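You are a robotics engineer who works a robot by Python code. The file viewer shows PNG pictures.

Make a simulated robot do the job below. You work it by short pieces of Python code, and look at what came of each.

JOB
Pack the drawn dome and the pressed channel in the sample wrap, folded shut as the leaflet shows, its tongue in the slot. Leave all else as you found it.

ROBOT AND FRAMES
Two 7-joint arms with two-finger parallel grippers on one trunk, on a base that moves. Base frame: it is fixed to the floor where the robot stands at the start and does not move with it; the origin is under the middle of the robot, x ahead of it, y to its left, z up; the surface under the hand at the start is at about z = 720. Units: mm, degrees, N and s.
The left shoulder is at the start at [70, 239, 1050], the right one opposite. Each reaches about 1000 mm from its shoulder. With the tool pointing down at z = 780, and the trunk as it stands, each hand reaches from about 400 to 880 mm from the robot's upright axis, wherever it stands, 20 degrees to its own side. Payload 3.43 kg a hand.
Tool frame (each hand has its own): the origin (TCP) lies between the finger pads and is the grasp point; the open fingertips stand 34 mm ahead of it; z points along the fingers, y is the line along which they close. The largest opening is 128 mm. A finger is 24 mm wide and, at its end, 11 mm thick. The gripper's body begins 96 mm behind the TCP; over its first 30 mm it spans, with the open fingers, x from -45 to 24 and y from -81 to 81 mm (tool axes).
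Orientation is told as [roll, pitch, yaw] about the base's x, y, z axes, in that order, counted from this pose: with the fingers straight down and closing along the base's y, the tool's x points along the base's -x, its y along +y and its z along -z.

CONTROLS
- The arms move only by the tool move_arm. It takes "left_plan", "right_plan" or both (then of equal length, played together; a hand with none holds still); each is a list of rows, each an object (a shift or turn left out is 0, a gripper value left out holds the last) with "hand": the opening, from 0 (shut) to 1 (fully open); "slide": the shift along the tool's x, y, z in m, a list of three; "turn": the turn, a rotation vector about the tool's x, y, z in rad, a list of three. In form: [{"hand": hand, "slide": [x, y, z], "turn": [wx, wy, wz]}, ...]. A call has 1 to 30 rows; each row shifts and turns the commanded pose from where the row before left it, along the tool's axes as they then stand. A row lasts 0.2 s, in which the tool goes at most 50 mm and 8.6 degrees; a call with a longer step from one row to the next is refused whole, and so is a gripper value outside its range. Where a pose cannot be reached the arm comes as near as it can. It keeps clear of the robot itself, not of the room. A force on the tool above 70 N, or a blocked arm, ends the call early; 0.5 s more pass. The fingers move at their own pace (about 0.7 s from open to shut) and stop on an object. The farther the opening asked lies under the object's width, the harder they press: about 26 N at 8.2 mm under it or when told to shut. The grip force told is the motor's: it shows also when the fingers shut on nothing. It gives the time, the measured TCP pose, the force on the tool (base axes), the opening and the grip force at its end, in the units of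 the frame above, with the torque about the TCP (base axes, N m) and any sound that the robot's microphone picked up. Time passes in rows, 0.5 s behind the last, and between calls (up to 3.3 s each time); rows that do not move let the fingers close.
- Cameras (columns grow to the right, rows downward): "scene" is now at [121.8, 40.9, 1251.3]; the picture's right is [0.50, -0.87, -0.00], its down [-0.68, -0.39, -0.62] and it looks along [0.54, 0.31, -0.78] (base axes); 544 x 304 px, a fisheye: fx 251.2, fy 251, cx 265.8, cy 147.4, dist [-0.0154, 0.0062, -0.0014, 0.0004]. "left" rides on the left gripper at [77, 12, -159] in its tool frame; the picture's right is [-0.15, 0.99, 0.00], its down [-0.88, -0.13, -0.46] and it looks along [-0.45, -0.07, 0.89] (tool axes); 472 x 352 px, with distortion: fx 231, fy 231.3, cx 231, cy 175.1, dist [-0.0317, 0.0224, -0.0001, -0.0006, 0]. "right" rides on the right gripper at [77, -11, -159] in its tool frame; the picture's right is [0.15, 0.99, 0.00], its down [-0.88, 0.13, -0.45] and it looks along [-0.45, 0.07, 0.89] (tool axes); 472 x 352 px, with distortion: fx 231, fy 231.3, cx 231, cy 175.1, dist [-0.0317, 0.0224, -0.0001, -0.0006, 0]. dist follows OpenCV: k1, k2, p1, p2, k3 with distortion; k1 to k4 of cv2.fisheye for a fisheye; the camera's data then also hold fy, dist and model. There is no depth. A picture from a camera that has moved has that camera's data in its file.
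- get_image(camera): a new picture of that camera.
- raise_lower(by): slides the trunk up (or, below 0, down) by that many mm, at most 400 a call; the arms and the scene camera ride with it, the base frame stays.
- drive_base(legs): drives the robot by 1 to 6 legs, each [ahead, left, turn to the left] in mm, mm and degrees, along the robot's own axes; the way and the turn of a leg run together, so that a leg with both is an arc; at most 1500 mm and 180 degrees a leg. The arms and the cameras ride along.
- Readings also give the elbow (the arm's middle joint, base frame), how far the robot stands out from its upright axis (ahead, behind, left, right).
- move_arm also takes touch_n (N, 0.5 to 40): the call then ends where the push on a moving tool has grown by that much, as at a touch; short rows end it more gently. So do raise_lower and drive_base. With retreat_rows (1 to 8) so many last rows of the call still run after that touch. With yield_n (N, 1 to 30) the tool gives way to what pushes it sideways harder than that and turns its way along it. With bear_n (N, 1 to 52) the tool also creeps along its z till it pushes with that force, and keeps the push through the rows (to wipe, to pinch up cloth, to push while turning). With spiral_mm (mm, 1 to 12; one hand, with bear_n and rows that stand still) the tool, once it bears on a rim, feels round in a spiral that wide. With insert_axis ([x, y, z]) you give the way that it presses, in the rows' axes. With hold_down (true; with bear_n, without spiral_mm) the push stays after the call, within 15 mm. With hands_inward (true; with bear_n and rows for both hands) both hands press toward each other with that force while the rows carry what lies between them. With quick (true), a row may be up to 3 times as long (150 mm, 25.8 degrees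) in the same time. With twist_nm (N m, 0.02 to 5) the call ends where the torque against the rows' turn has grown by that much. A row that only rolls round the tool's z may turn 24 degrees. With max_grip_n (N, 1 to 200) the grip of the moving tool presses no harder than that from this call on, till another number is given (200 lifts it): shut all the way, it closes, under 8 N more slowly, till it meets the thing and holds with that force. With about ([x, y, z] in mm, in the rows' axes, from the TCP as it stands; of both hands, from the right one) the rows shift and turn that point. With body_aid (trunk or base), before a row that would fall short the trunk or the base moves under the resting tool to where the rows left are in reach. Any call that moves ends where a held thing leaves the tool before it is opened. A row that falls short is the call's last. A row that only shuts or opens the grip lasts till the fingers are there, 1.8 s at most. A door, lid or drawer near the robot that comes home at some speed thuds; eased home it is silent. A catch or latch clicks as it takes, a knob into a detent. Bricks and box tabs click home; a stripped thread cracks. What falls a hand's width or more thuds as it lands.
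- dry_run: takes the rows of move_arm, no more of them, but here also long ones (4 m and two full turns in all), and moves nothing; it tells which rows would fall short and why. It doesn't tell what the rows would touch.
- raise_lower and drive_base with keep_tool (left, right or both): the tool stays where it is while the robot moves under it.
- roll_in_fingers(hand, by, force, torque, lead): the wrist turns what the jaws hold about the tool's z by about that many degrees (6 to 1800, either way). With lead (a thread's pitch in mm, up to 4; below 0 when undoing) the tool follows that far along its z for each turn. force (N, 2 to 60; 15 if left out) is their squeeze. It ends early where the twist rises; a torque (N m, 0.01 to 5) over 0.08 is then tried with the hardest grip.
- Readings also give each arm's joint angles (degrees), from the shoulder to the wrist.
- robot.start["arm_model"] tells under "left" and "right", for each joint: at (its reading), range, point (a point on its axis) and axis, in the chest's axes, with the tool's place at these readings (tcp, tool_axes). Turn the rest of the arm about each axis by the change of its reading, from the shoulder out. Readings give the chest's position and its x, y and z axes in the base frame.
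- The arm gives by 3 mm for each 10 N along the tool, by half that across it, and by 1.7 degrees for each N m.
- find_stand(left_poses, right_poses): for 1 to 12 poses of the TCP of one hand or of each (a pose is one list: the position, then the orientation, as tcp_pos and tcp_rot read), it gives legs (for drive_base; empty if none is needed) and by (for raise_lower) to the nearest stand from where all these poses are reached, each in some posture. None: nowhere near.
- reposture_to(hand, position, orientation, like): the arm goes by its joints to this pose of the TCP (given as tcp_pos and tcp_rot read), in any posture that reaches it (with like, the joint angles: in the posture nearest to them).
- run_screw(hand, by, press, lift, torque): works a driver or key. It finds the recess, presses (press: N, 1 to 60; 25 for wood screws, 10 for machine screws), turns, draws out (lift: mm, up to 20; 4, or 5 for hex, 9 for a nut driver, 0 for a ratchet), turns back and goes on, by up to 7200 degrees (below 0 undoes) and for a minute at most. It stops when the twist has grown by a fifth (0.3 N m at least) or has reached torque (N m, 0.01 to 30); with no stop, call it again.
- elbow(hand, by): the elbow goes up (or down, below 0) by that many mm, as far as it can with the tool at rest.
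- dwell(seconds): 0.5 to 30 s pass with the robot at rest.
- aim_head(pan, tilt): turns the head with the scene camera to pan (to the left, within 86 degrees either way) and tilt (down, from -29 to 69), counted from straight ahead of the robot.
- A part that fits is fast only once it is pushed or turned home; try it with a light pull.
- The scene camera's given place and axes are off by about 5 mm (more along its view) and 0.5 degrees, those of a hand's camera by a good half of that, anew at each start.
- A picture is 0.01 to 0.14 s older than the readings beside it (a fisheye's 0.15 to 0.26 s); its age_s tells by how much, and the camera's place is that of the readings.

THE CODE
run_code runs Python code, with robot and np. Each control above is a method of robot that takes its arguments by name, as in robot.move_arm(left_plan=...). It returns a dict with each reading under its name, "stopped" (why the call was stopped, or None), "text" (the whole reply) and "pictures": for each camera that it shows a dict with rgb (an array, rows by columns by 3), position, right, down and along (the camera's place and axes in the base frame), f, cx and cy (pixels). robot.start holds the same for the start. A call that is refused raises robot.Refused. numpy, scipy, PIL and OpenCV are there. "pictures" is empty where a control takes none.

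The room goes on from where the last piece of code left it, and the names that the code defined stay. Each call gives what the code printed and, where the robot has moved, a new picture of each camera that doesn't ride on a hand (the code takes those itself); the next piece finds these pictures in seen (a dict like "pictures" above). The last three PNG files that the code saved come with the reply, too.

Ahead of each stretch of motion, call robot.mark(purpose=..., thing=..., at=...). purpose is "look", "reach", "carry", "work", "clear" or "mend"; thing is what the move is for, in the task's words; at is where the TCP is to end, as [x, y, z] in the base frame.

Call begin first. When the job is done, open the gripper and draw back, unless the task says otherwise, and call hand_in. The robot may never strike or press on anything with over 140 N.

Request:
begin()

```text
The code runs in /workdir/runs/start0.
time: 0.0
left_tcp_pos: [358.8, 381.6, 889.0]
left_tcp_rot: [0.0, 0.0, 0.1]
left_force: [0.0, 0.5, 0.1]
left_wrist_torque: [0.03, 0.02, 0.0]
left_grip_width: 128.1
left_grasp_force: 0.0
left_joint angles: [51.0, 72.2, -27.0, 141.4, 103.1, -114.4, 65.7]
left_elbow: [199.5, 642.7, 981.4]
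right_tcp_pos: [442.3, -4.9, 966.9]
right_tcp_rot: [0.0, 0.1, 0.0]
right_force: [-0.1, -0.5, 0.1]
right_wrist_torque: [-0.01, -0.02, -0.01]
right_grip_width: 127.9
right_grasp_force: 0.1
right_joint angles: [92.1, 14.1, -66.1, 116.9, 103.4, -110.7, 105.6]
right_elbow: [491.4, -316.4, 1076.3]
trunk travel left (down, up): [-530.0, 410.0]
robot x, y, heading: [-1.6, 0.7, -0.2]
stands out: [565.0, 299.0, 726.0, 389.0]
chest position: [2.9, 1.4, 1049.9]
chest axes: [[1.0, 0.0, -0.0033], [0.0, 1.0, -0.0016], [0.0033, 0.0016, 1.0]]
head pan, tilt: [30.0, 51.3]
at 0 s; pictures: scene
```

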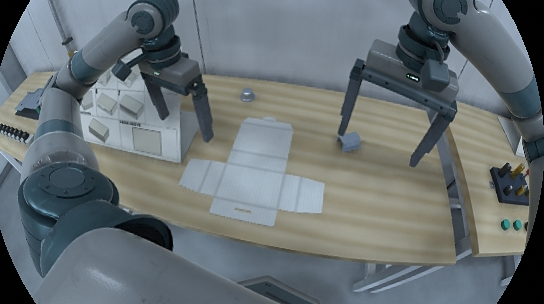

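```python
from PIL import Image
import cv2, json
print(robot.start.keys())
print(robot.start['arm_model'])
def save(p,name,s=2):
    im=Image.fromarray(p['rgb']); im=im.resize((im.width*s,im.height*s),Image.LANCZOS); im.save(name)
P={}
for c in ['scene','left','right']:
    r=robot.get_image(camera=c)
    p=r['pictures'][c]; P[c]=p
    print(c,{k:v for k,v in p.items() if k!='rgb'})
    save(p,c+'.png',3 if c=='scene' else 2)
```

```text
dict_keys(['stopped', 'text', 'time', 'left_tcp_pos', 'left_tcp_rot', 'left_force', 'left_wrist_torque', 'left_grip_width', 'left_grasp_force', 'left_joint angles', 'left_elbow', 'right_tcp_pos', 'right_tcp_rot', 'right_force', 'right_wrist_torque', 'right_grip_width', 'right_grasp_force', 'right_joint angles', 'right_elbow', 'trunk travel left (down, up)', 'robot x, y, heading', 'stands out', 'chest position', 'chest axes', 'head pan, tilt', 'pictures', 'arm_model'])
{'left': {'at': [51.02, 72.2, -27.0, 141.43, 103.07, -114.36, 65.72], 'range': [[-66.0, 170.0], [-23.0, 147.0], [-147.0, 147.0], [2.0, 144.0], [-164.0, 164.0], [-115.0, 115.0], [-172.0, 172.0]], 'point': [[66.5, 161.6, 0.8], [66.5, 237.8, 1.0], [97.1, 360.2, -23.5], [197.8, 641.2, -66.6], [265.5, 567.5, -15.2], [350.6, 377.1, 79.2], [351.0, 377.3, 24.2]], 'axis': [[0.0, -1.0, -0.0016], [0.6264, -0.0012, 0.7795], [-0.2383, -0.9524, 0.19], [0.3768, -0.271, -0.8858], [-0.3717, 0.8316, -0.4126], [-0.9117, -0.4109, -0.0067], [-0.0062, -0.0027, 1.0]], 'slides': [False, False, False, False, False, False, False], 'tcp': [352.1, 377.8, -156.8], 'tool_axes': [[-1.0, 0.0003, -0.0062], [0.0003, 1.0, 0.0027], [0.0062, 0.0027, -1.0]]}, 'right': {'at': [92.12, 14.12, -66.05, 116.88, 103.39, -110.66, 105.63], 'range': [[-66.0, 170.0], [-23.0, 147.0], [-147.0, 147.0], [2.0, 144.0], [-164.0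, 164.0], [-115.0, 115.0], [-172.0, 172.0]], 'point': [[66.5, -165.0, 0.3], [66.5, -241.1, 0.2], [191.0, -272.5, 5.2], [488.3, -316.8, 30.4], [492.2, -213.8, 75.7], [434.1, -7.8, 156.7], [434.4, -7.6, 101.7]], 'axis': [[0.0, -1.0, -0.0016], [0.0404, 0.0016, -0.9992], [0.969, -0.244, 0.0388], [-0.1359, -0.3951, 0.9085], [-0.254, 0.9003, 0.3535], [0.9631, 0.2692, 0.0063], [0.0058, 0.0024, -1.0]], 'slides': [False, False, False, False, False, False, False], 'tcp': [435.5, -7.2, -79.3], 'tool_axes': [[-1.0, 0.0002, -0.0058], [0.0002, 1.0, 0.0024], [0.0058, 0.0024, -1.0]]}}
scene {'position': array([ 121.8,   40.9, 1251.3]), 'right': array([ 4.995e-01, -8.663e-01, -3.000e-04]), 'down': array([-0.6786, -0.3911, -0.6218]), 'along': array([ 0.5385,  0.3108, -0.7832]), 'f': 251.2, 'cx': 265.8, 'cy': 147.4, 'fy': 251.0, 'dist': array([-0.0154,  0.0062, -0.0014,  0.0004]), 'model': 'fisheye', 'age_s': 0.226}
left {'position': array([ 280.1,  392.9, 1047.6]), 'right': array([ 0.1475,  0.9891, -0.0021]), 'down': array([ 0.8812, -0.1304,  0.4543]), 'along': array([ 0.449 , -0.0689, -0.8908]), 'f': 231.0, 'cx': 231.0, 'cy': 175.1, 'fy': 231.3, 'dist': array([-0.0317,  0.0224, -0.0001, -0.0006,  0.    ]), 'model': 'radial', 'age_s': 0.048}
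right {'position': array([ 365.1,  -15.7, 1125.7]), 'right': array([-1.469e-01,  9.892e-01, -5.000e-04]), 'down': array([0.8812, 0.1311, 0.4541]), 'along': array([ 0.4493,  0.0662, -0.891 ]), 'f': 231.0, 'cx': 231.0, 'cy': 175.1, 'fy': 231.3, 'dist': array([-0.0317,  0.0224, -0.0001, -0.0006,  0.    ]), 'model': 'radial', 'age_s': 0.045}
at 0 s; pictures: scene.png, left.png, right.png
```

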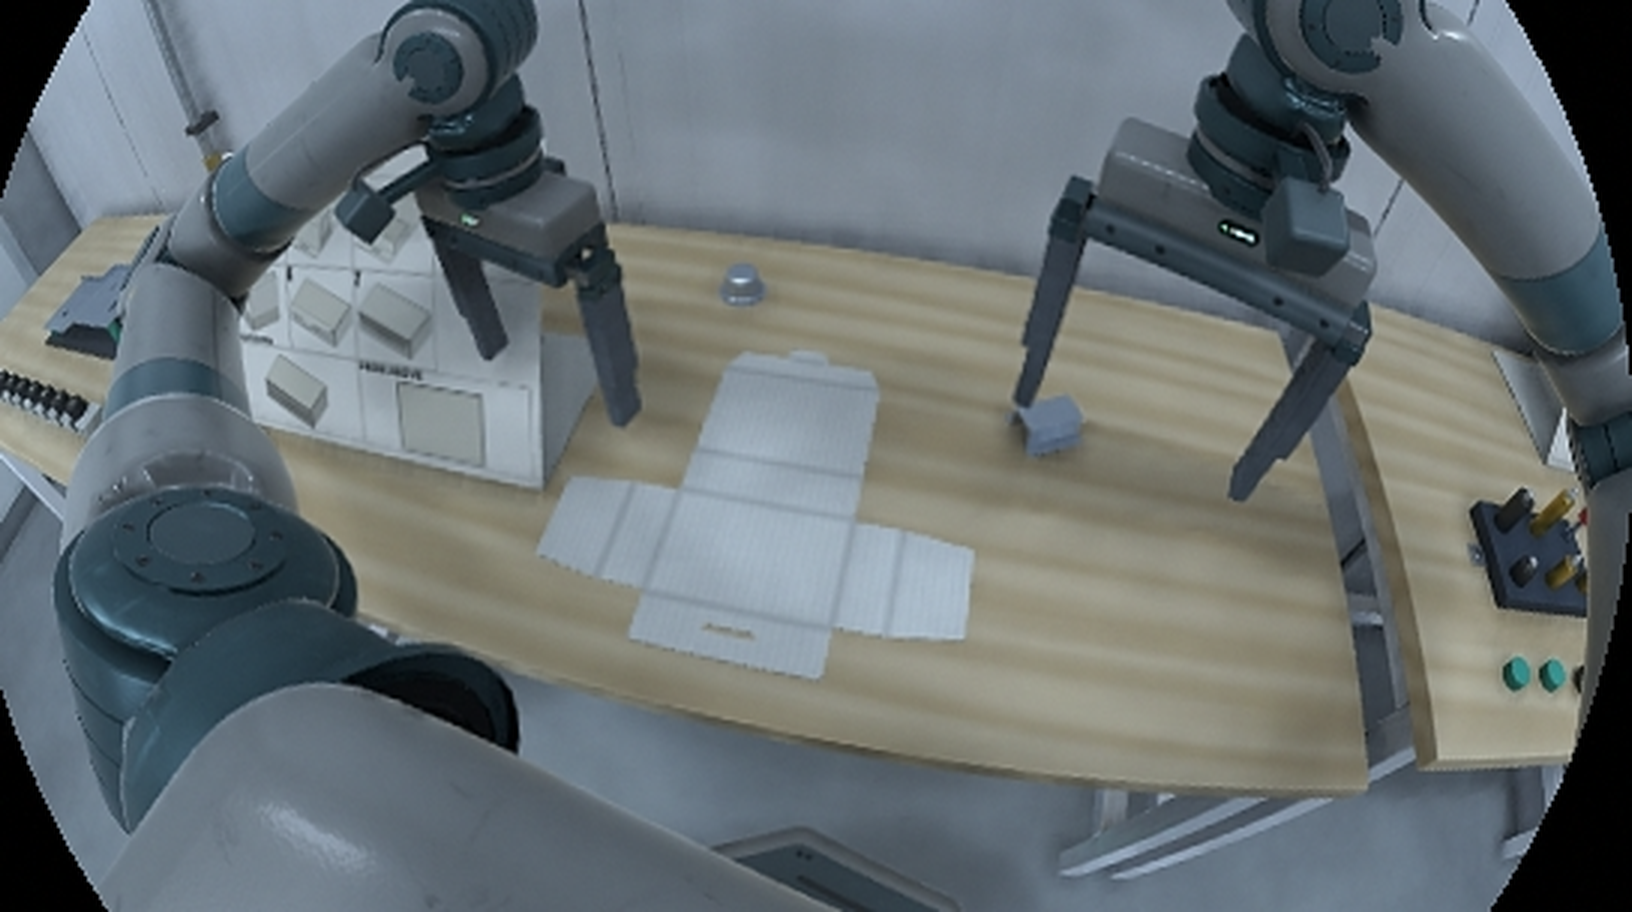

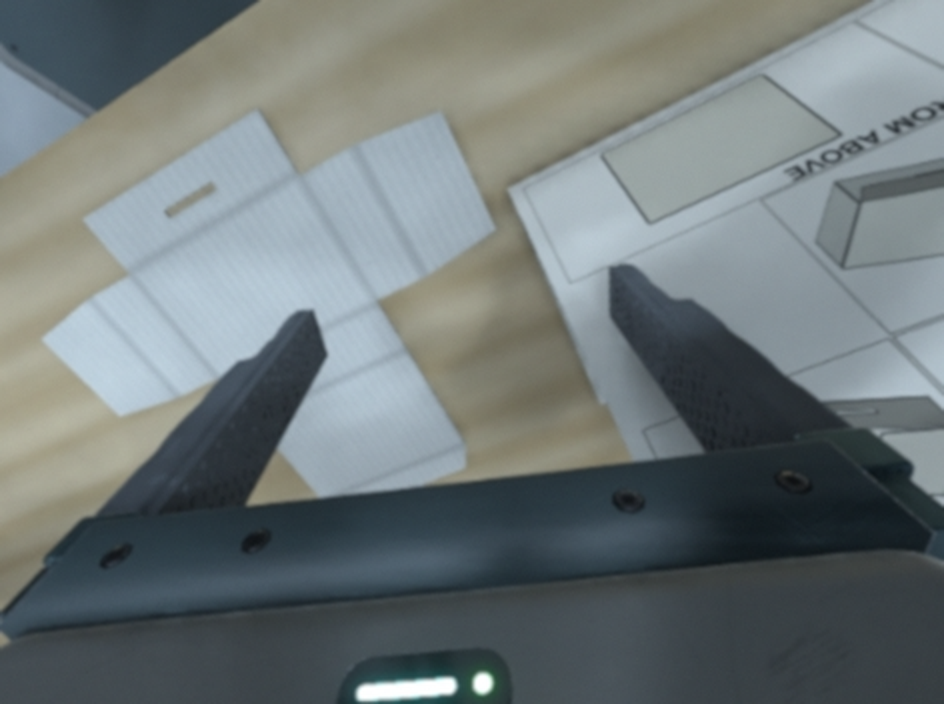

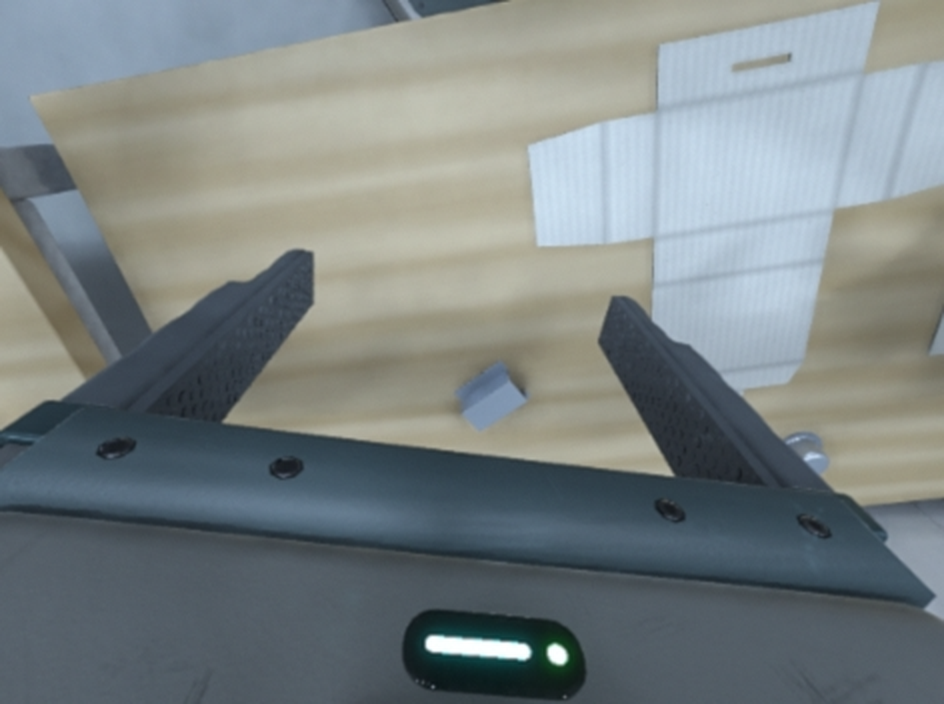

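```python
from scipy.spatial.transform import Rotation as Rot
def KD(p):
    return np.array([[p['f'],0,p['cx']],[0,p.get('fy',p['f']),p['cy']],[0,0,1.]]),np.array(p['dist'],float)
def CR(p):
    R=np.array([p['right'],p['down'],p['along']],float)
    u,s,vt=np.linalg.svd(R); return u@vt
def proj(p,X):
    X=np.atleast_2d(np.array(X,float)); K,D=KD(p)
    Xc=(X-p['position'])@CR(p).T
    if p['model']=='fisheye':
        r=np.hypot(Xc[:,0],Xc[:,1]); th=np.arctan2(r,Xc[:,2])
        td=th*(1+D[0]*th**2+D[1]*th**4+D[2]*th**6+D[3]*th**8)
        s=td/np.maximum(r,1e-9)
        return np.c_[K[0,0]*Xc[:,0]*s+K[0,2],K[1,1]*Xc[:,1]*s+K[1,2]]
    z=np.maximum(Xc[:,2],1e-3)
    x=Xc[:,0]/z;y=Xc[:,1]/z;r2=x*x+y*y
    k=1+D[0]*r2+D[1]*r2**2+D[4]*r2**3
    xd=x*k+2*D[2]*x*y+D[3]*(r2+2*x*x); yd=y*k+D[2]*(r2+2*y*y)+2*D[3]*x*y
    return np.c_[K[0,0]*xd+K[0,2],K[1,1]*yd+K[1,2]]
def ray(p,uv):
    K,D=KD(p); uv=np.array(uv,float).reshape(-1,1,2)
    n=(cv2.fisheye.undistortPoints(uv,K,D) if p['model']=='fisheye' else cv2.undistortPoints(uv,K,D)).reshape(-1,2)
    d=np.c_[n,np.ones(len(n))]@CR(p)
    return d/np.linalg.norm(d,axis=1)[:,None]
def onz(p,uv,z):
    d=ray(p,uv); t=(z-p['position'][2])/d[:,2]
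    return p['position']+d*t[:,None]
def tri(obs):
    A=np.zeros((3,3));b=np.zeros(3)
    for p,uv in obs:
        d=ray(p,uv)[0];M=np.eye(3)-np.outer(d,d);A+=M;b+=M@p['position']
    X=np.linalg.solve(A,b)
    return X,[float(np.linalg.norm(np.cross(X-p['position'],ray(p,uv)[0]))) for p,uv in obs]
def plane_view(p,O,ex,ey,w,h,res):
    # image col -> ex, row -> ey
    c,r=np.meshgrid(np.arange(int(w/res)),np.arange(int(h/res)))
    X=np.array(O)+c.reshape(-1,1)*res*np.array(ex)+r.reshape(-1,1)*res*np.array(ey)
    uv=proj(p,X).astype(np.float32)
    return cv2.remap(p['rgb'],uv[:,0].reshape(c.shape),uv[:,1].reshape(c.shape),cv2.INTER_CUBIC)
def ortho(p,z,x0,x1,y0,y1,res=0.6,name=None,grid=50):
    im=plane_view(p,[x1,y1,z],[0,-1,0],[-1,0,0],y1-y0,x1-x0,res).copy()
    if grid:
        for x in range(int(np.ceil(x0/grid)*grid),int(x1)+1,grid):
            r=int((x1-x)/res); cv2.putText(im,str(x),(0,r+4),0,0.4,(255,0,0),1)
            for y in range(int(np.ceil(y0/grid)*grid),int(y1)+1,grid):
                c=int((y1-y)/res); cv2.drawMarker(im,(c,r),(255,0,0),0,5,1)
        for y in range(int(np.ceil(y0/grid)*grid),int(y1)+1,grid):
            c=int((y1-y)/res); cv2.putText(im,str(y),(c-10,12),0,0.4,(255,0,0),1)
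    if name: Image.fromarray(im).save(name)
    return im
for c in P: ortho(P[c],722,150,750,-100,500,0.6,'o_'+c+'.png')
```

```text
at 0 s; pictures: o_scene.png, o_left.png, o_right.png
```

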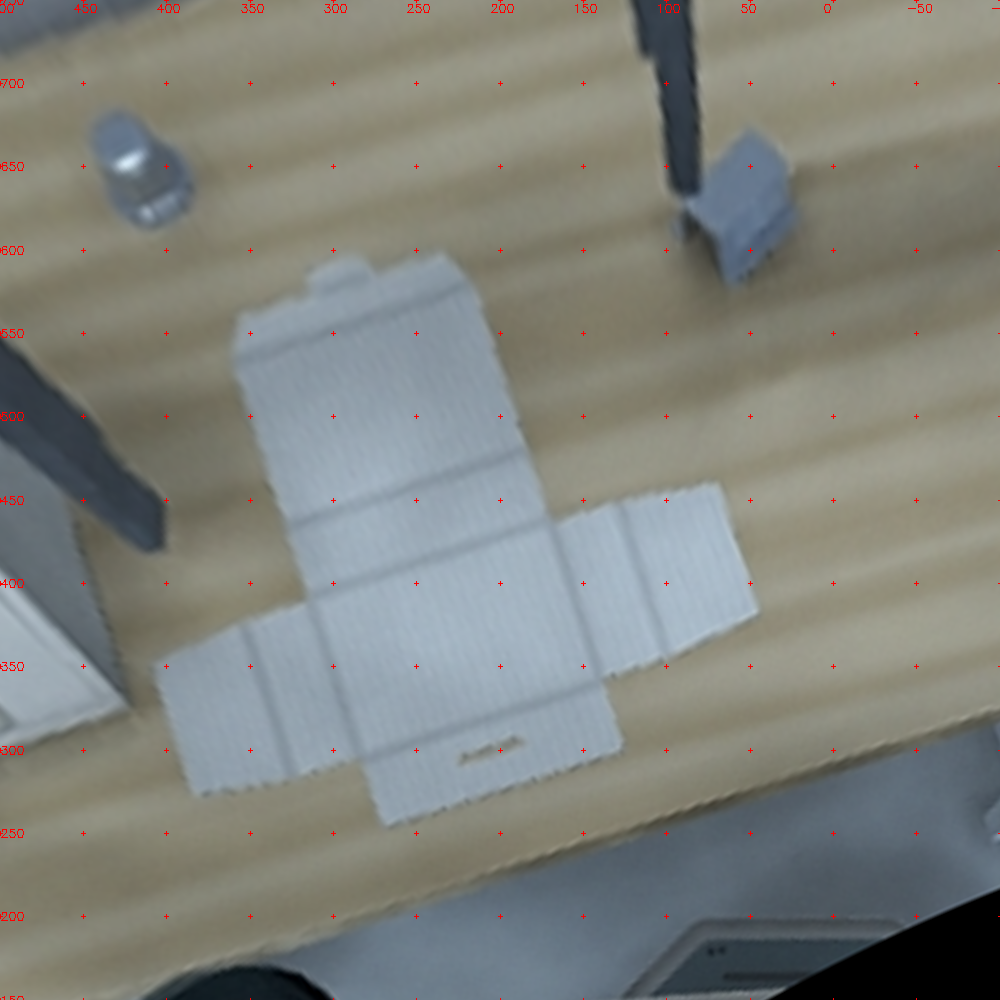

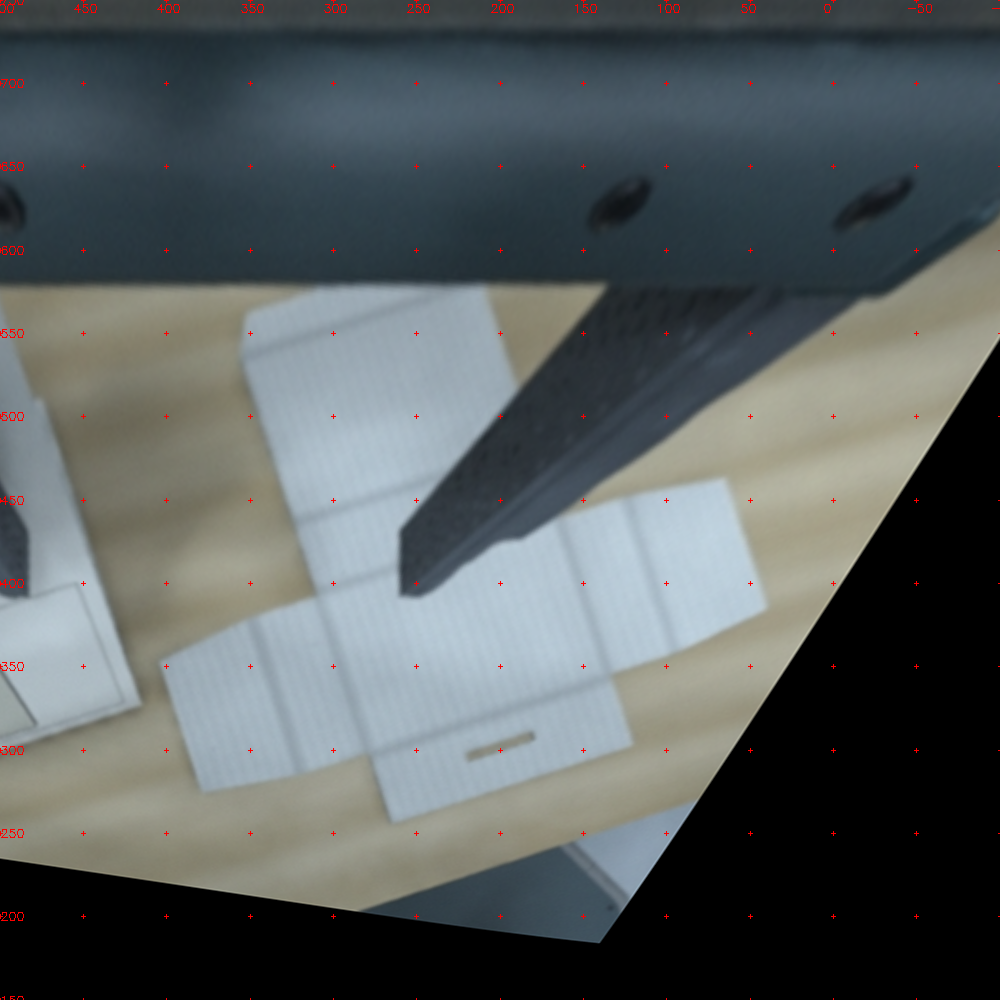

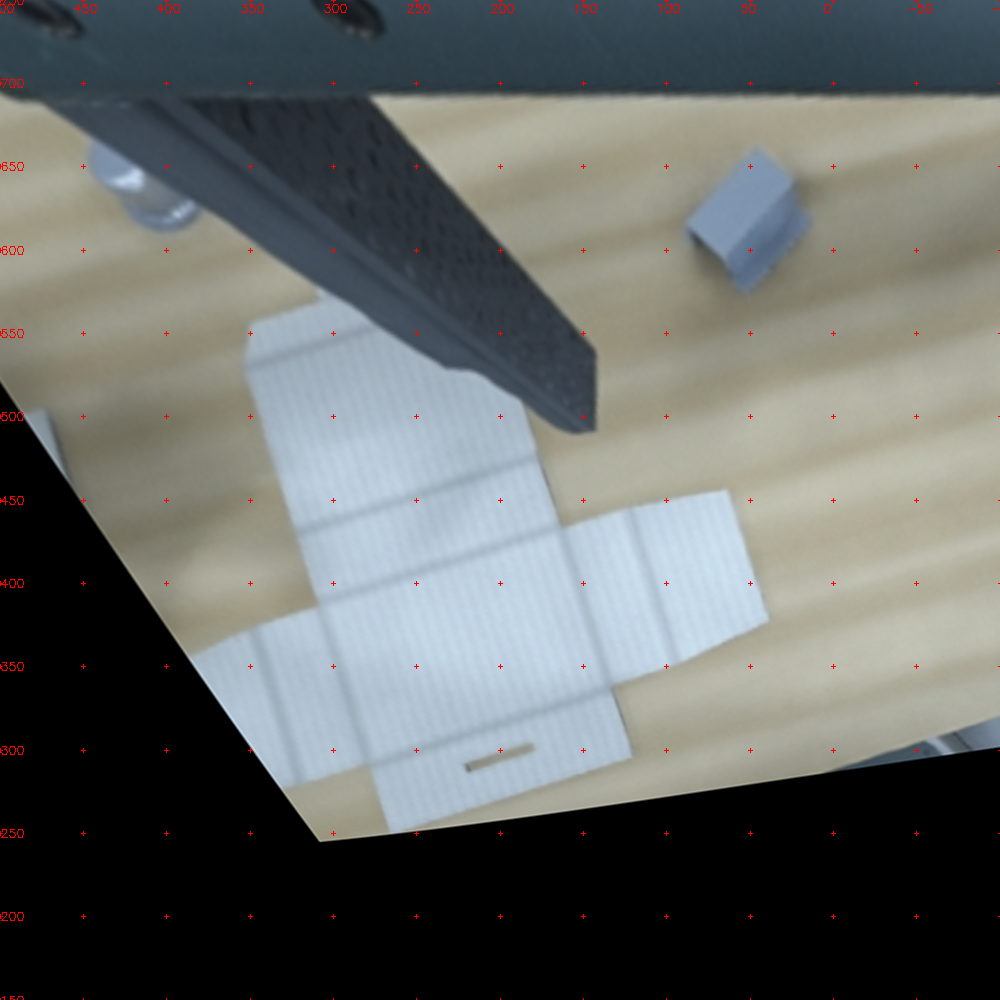

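```python
def avg(c,n=6):
    ims=[];
    for i in range(n):
        p=robot.get_image(camera=c)['pictures'][c]; ims.append(p['rgb'].astype(float))
    p=dict(p); p['rgb']=np.clip(np.mean(ims,0)+.5,0,255).astype(np.uint8); return p
def crop(p,x0,y0,x1,y1,s,name):
    im=Image.fromarray(p['rgb'][y0:y1,x0:x1]); im=im.resize((im.width*s,im.height*s),Image.BICUBIC); im.save(name)
P0={c:avg(c) for c in P}
crop(P0['scene'],60,30,210,175,7,'a.png')
crop(P0['left'],240,0,472,240,4,'b.png')
crop(P0['scene'],220,70,380,170,8,'c.png')
print(robot.get_image(camera='left')['text'])
```

```text
taken
at 0 s; pictures: a.png, b.png, c.png
```

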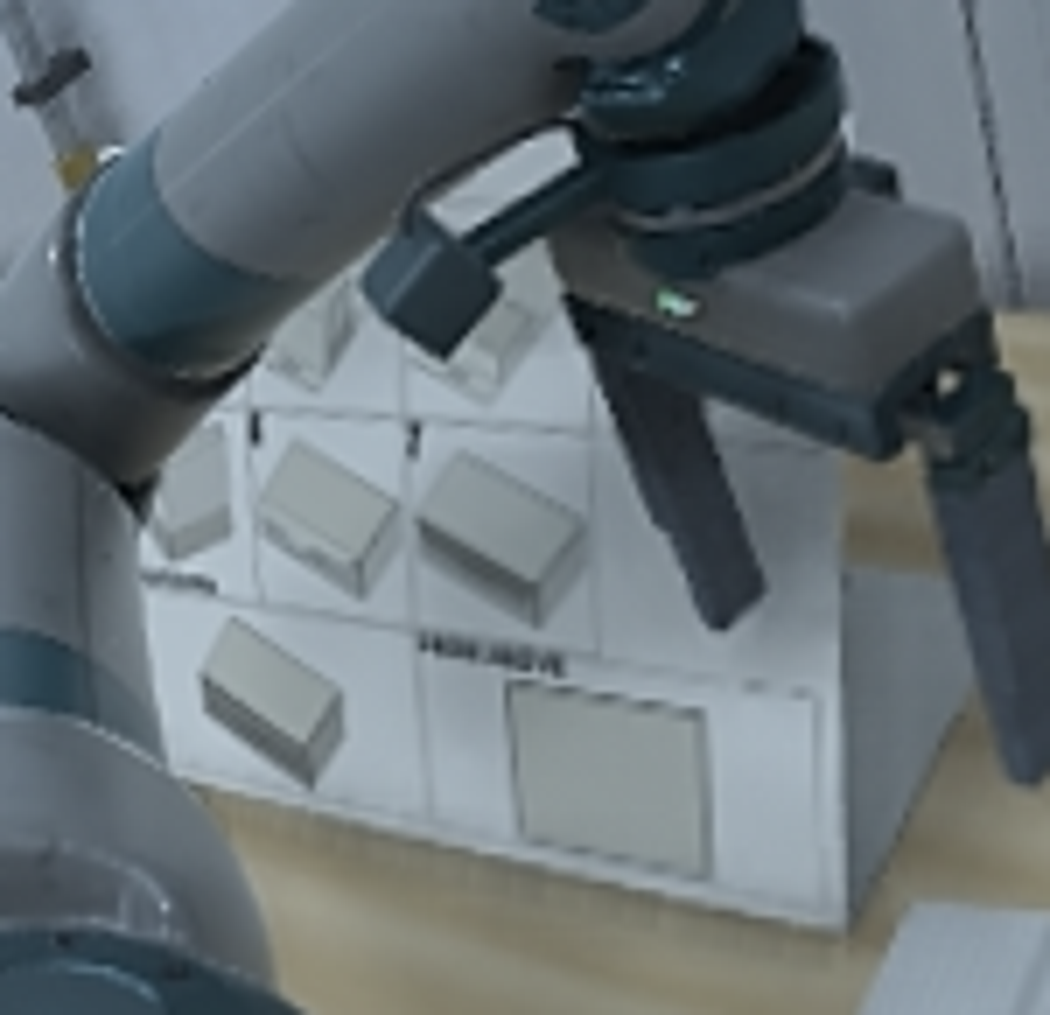

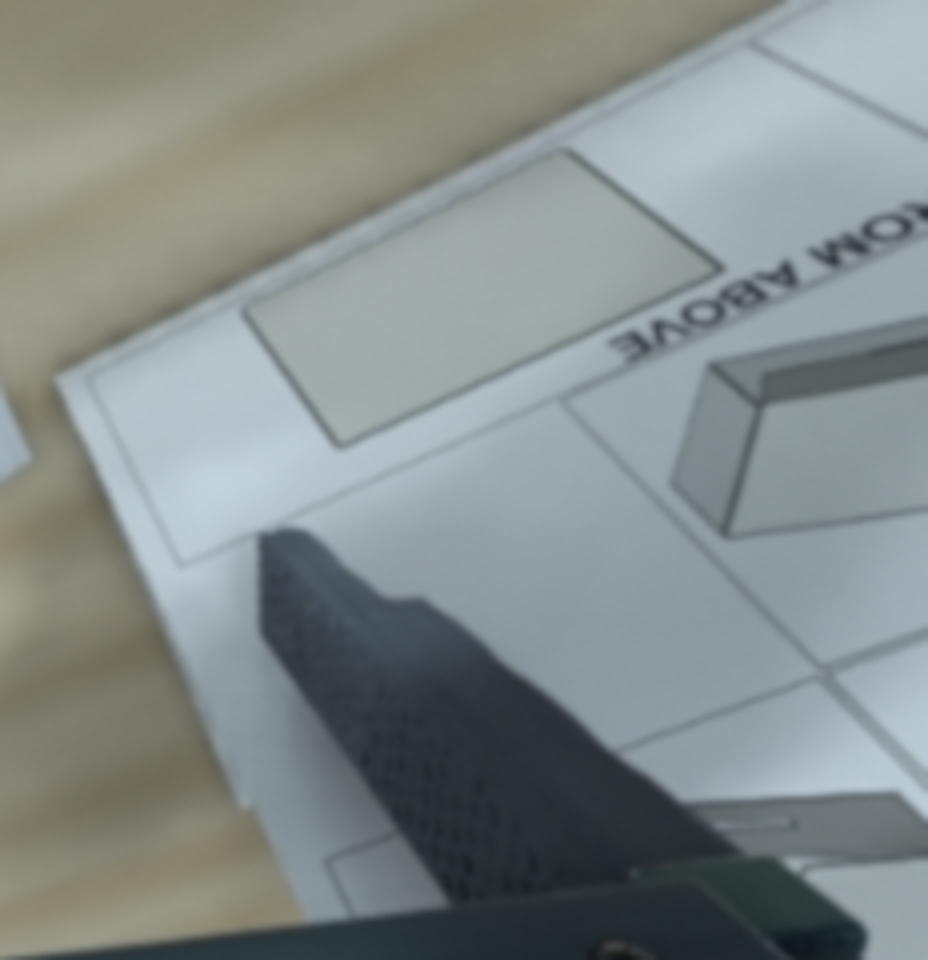

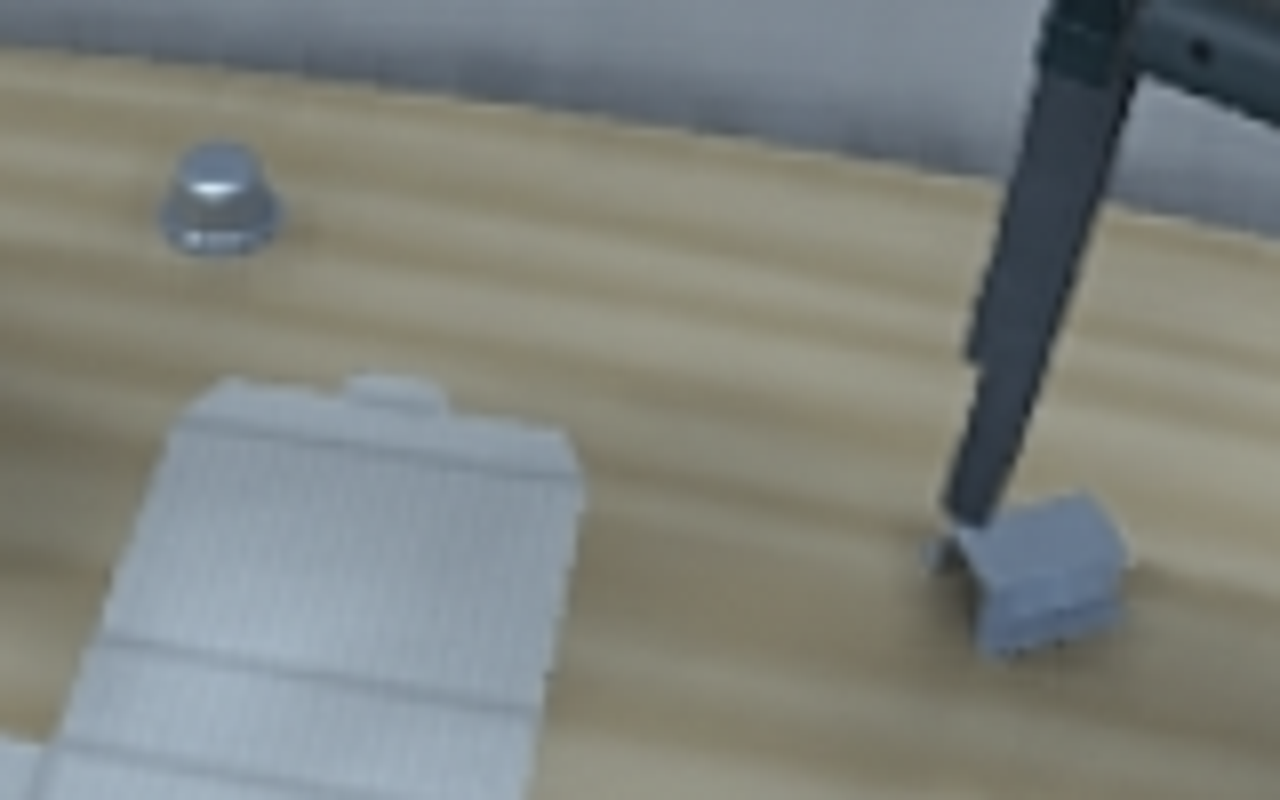

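```python
S=P0['scene'];L=P0['left'];Rr=P0['right']
def cp(x0,y0,s,c,r): return (x0+c/s-0.5,y0+r/s-0.5)
pts=[((848,930),(57,378)),((590,432),(822,675)),((598,655),(562,400)),((507,682),(722,268)),((702,710),(342,445)),((708,878),(243,313)),((522,838),(568,150)),((430,820),(748,42))]
XX=[]
for a,b in pts:
    X,e=tri([(S,cp(60,30,7,*a)),(L,cp(240,0,4,*b))]); XX.append(X); print(X.round(1),np.round(e,1))
XX=np.array(XX); c0=XX.mean(0); n=np.linalg.svd(XX-c0)[2][2]; n*=np.sign(n[2]); print(n)
ex=np.cross([0,0,1],n); ex/=np.linalg.norm(ex); up=np.cross(n,ex); print(ex,up)
O=XX[0]-ex*480+up*400
im=plane_view(S,O,ex,-up,520,420,0.5); Image.fromarray(im).save('a.png')
im=plane_view(L,O,ex,-up,520,420,0.5); Image.fromarray(im).save('b.png')
LEAF=(O,ex,up,n)
ortho(S,720,-100,1000,-700,1200,1.5,'c.png',100)
```

```text
[325.2 415.8 731.2] [1.1 1.1]
[370.3 534.8 898. ] [2.1 2.1]
[335.3 532.4 814.3] [1.8 1.8]
[313.1 578.1 796.7] [2. 2.]
[342.  483.  802.5] [1.3 1.3]
[311.2 474.7 741.4] [3. 3.]
[282.5 572.3 733.7] [1.7 1.7]
[263.6 614.4 739.4] [2.5 2.5]
[-0.8607237  -0.26469182  0.4348482 ]
[ 0.29393749 -0.95582465  0.        ] [0.41563863 0.12781819 0.90050377]
at 0 s; pictures: a.png, b.png, c.png
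```

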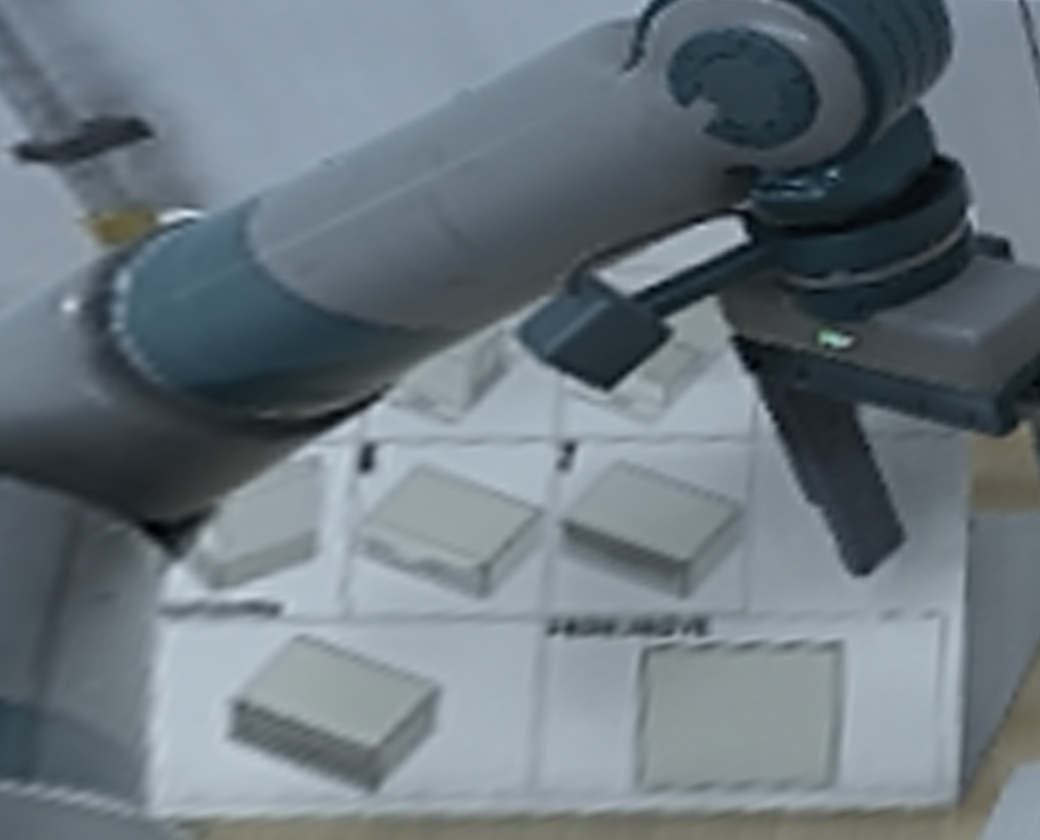

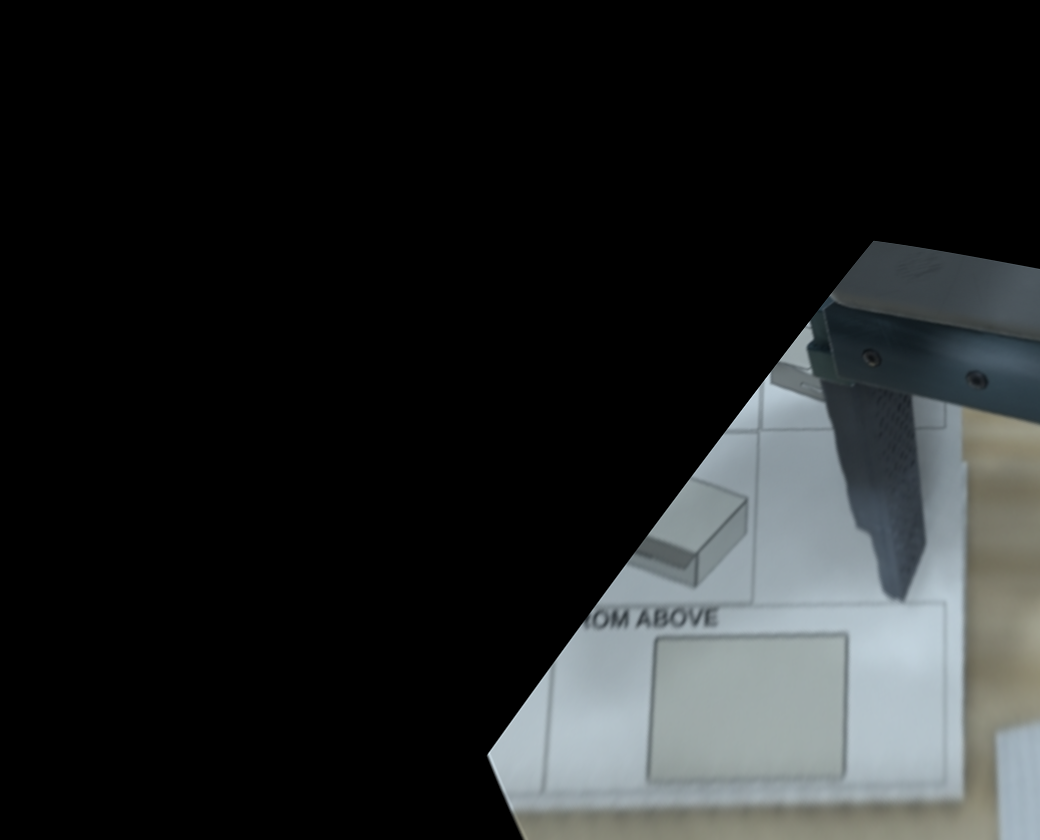

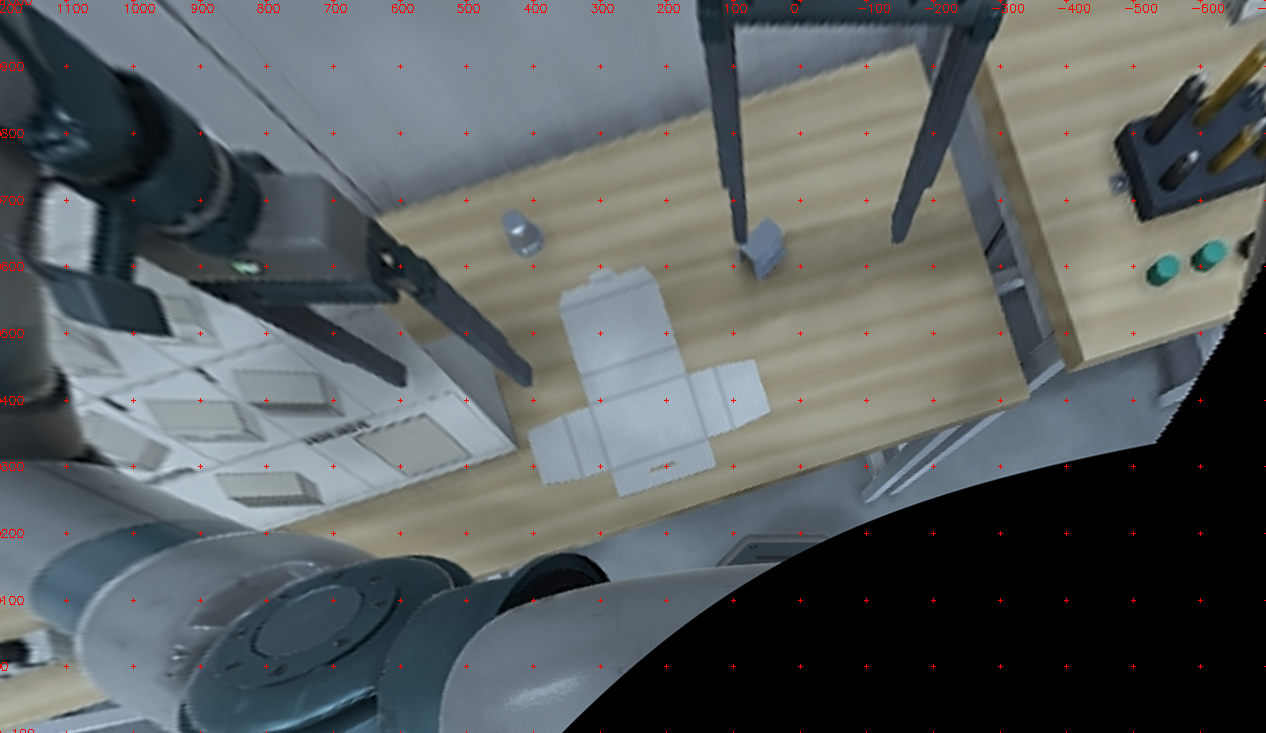

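```python
def Rz(a): return Rot.from_euler('z',a,degrees=True).as_matrix()
BO=np.array([362.,219.,720.]); BA=17.5
def B2W(X): return np.array(X,float)@Rz(BA).T+BO
def W2B(X): return (np.array(X,float)-BO)@Rz(BA)
def bview(p,z,x0,x1,y0,y1,res=0.4,name=None,grid=20,gain=1.0):
    R=Rz(BA)
    im=plane_view(p,B2W([x1,y1,z]),-R[:,1],-R[:,0],y1-y0,x1-x0,res).copy()
    if gain!=1: im=np.clip((im.astype(float)-160)*gain+150,0,255).astype(np.uint8)
    if grid:
        for x in range(int(np.ceil(x0/grid)*grid),int(x1)+1,grid):
            r=int(round((x1-x)/res)); cv2.putText(im,str(x),(0,r+4),0,0.4,(255,0,0),1)
            for y in range(int(np.ceil(y0/grid)*grid),int(y1)+1,grid):
                c=int(round((y1-y)/res)); cv2.drawMarker(im,(c,r),(255,0,0),0,3,1)
        for y in range(int(np.ceil(y0/grid)*grid),int(y1)+1,grid):
            c=int((y1-y)/res); cv2.putText(im,str(y),(c-10,12),0,0.4,(255,0,0),1)
    if name: Image.fromarray(im).save(name)
    return im
for c in P0: bview(P0[c],2,-140,260,-200,220,0.4,'o_'+c+'.png',gain=2)
```

```text
at 0 s; pictures: o_scene.png, o_left.png, o_right.png
```

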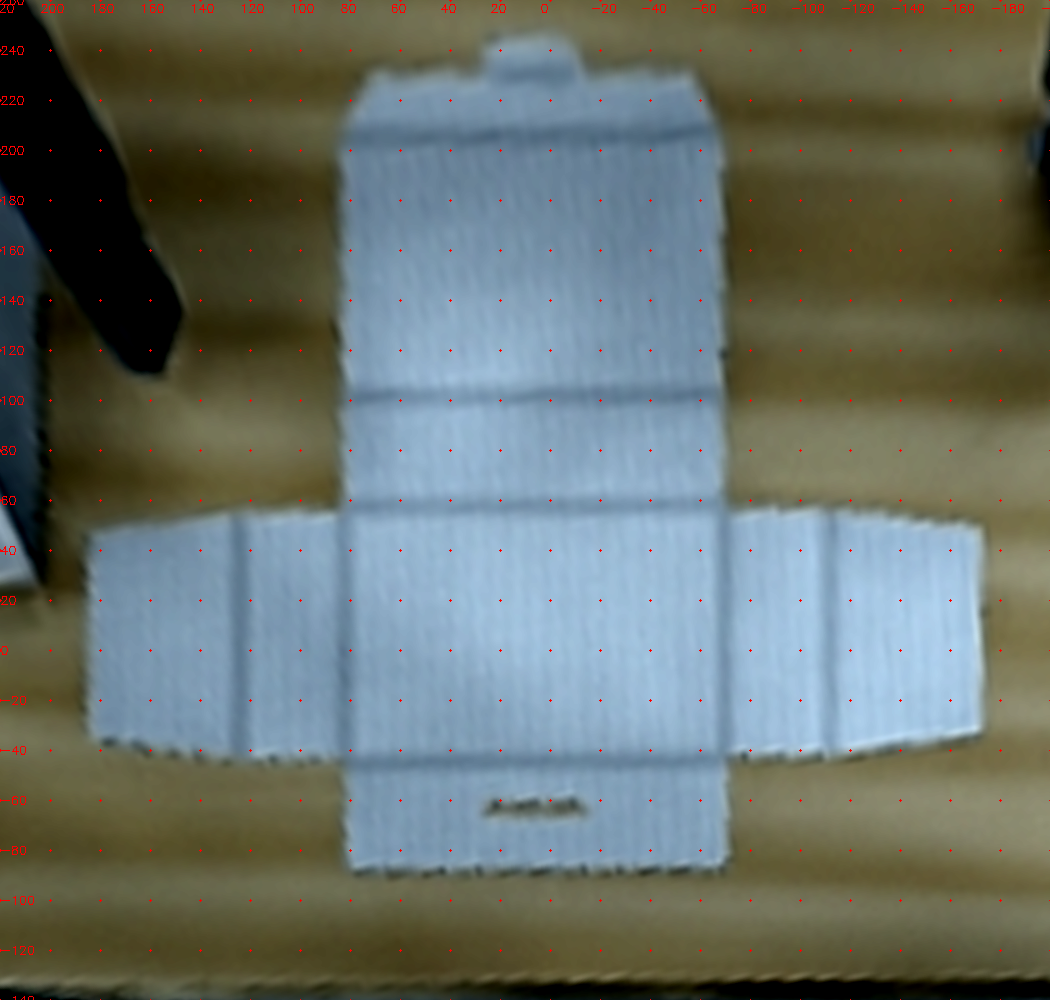

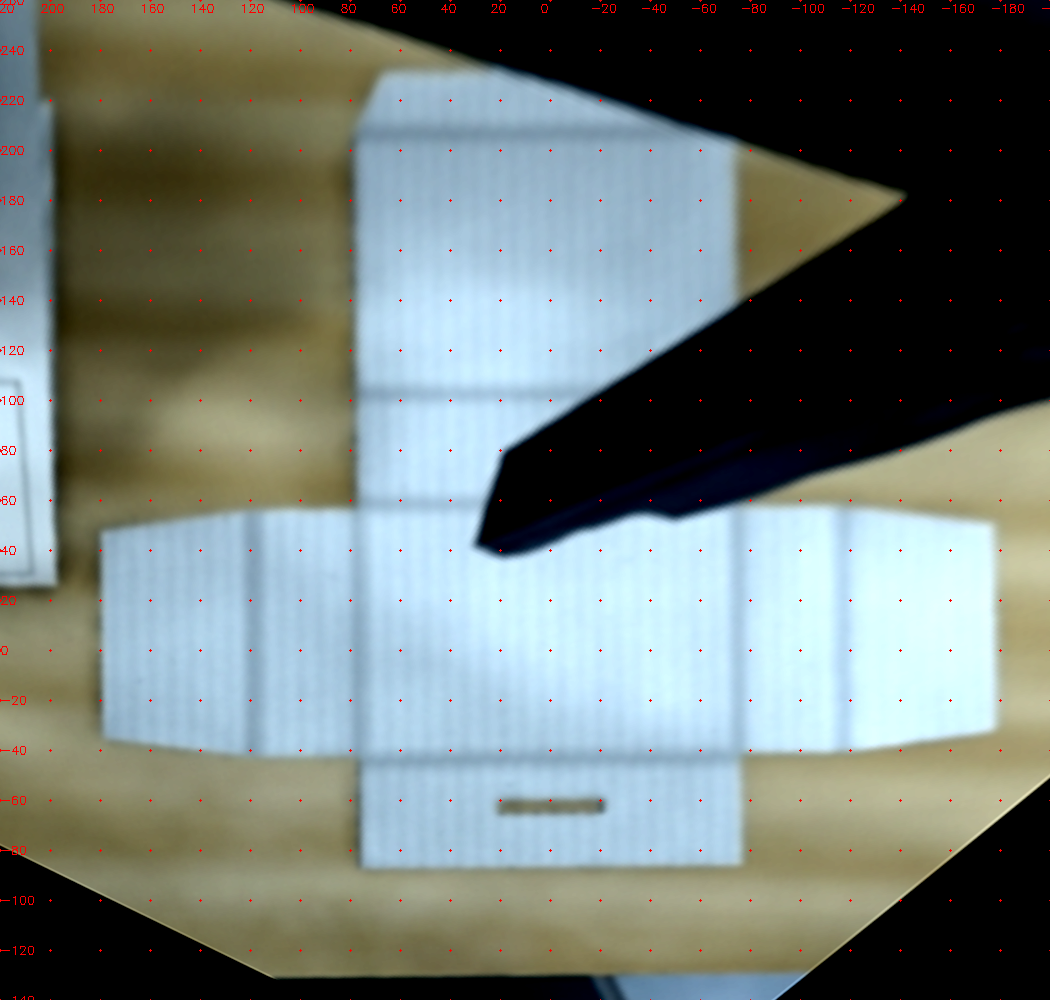

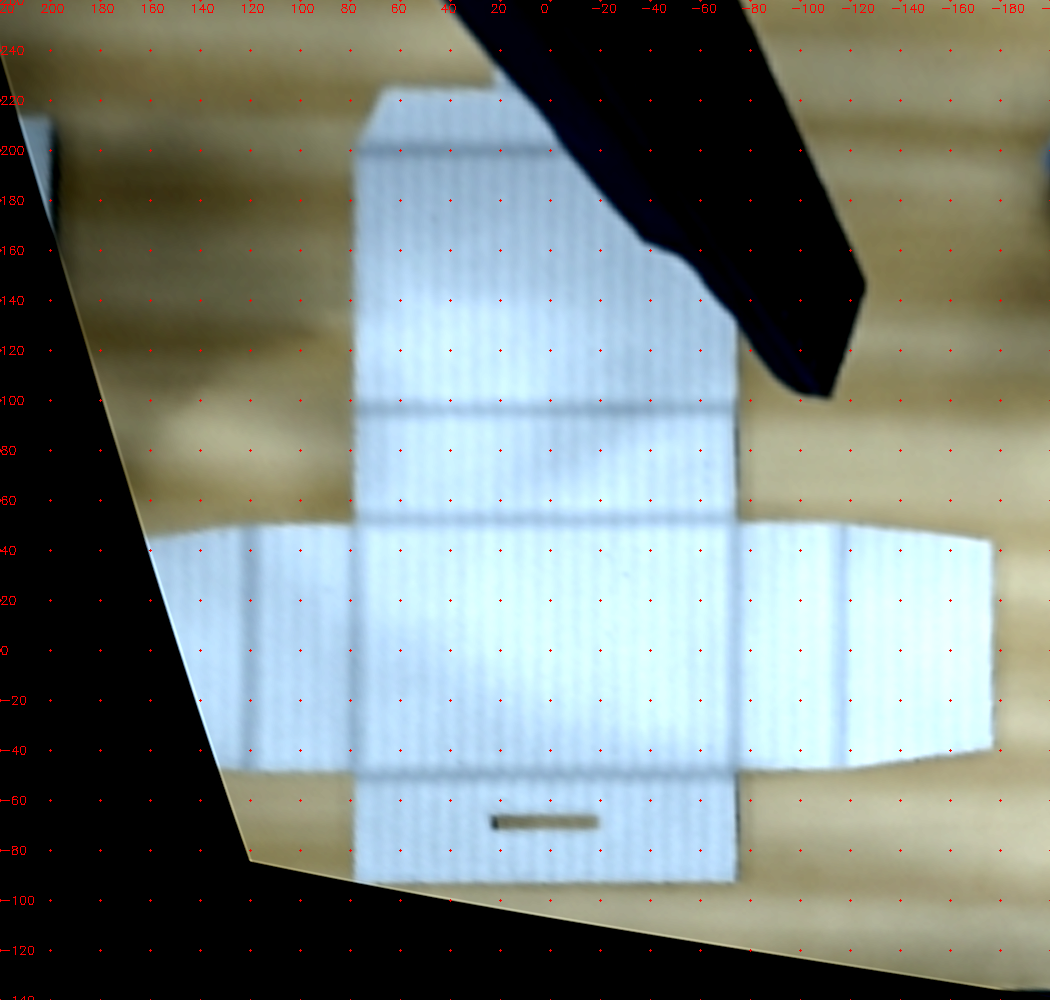

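```python
BO=B2W([5,1,0])
ST0=robot.start
robot.mark(purpose='reach',thing='sample wrap (stand square in front of it)',at=[275,187,967])
r=robot.drive_base(legs=[[-137,80,17.7]])
print(r['text'])
last=r
P1={c:avg(c) for c in P}; ST1=r
O,ex,up,n=LEAF
im=plane_view(P1['scene'],O+ex*40-up*70,ex,-up,480,350,0.4); Image.fromarray(im).save('a.png')
save(P1['left'],'b.png');save(P1['right'],'c.png')
```

```text
time: 1.8
left_tcp_pos: [74.4, 531.4, 888.9]
left_tcp_rot: [-0.1, 0.0, 18.1]
left_force: [-0.7, -0.3, 0.3]
left_wrist_torque: [-0.03, -0.01, 0.0]
left_grip_width: 128.1
left_grasp_force: 0.1
left_joint angles: [50.9, 72.3, -26.9, 141.4, 103.1, -114.2, 65.6]
left_elbow: [-156.5, 732.8, 983.1]
right_tcp_pos: [272.5, 191.7, 966.8]
right_tcp_rot: [-0.3, -0.1, 18.0]
right_force: [-0.1, -0.5, 0.0]
right_wrist_torque: [0.0, -0.01, 0.01]
right_grip_width: 127.9
right_grasp_force: 0.0
right_joint angles: [92.2, 14.0, -66.1, 116.9, 103.4, -110.7, 105.7]
right_elbow: [419.8, -86.8, 1078.1]
trunk travel left (down, up): [-530.0, 410.0]
robot x, y, heading: [-147.0, 62.6, 18.1]
stands out: [564.0, 299.0, 727.0, 388.0]
chest position: [-146.3, 61.6, 1049.7]
chest axes: [[0.9511, 0.3088, -0.0025], [-0.3088, 0.9511, -0.0022], [0.0017, 0.0029, 1.0]]
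head pan, tilt: [30.0, 51.3]
at 2 s; pictures: scene, a.png, b.png, c.png
```

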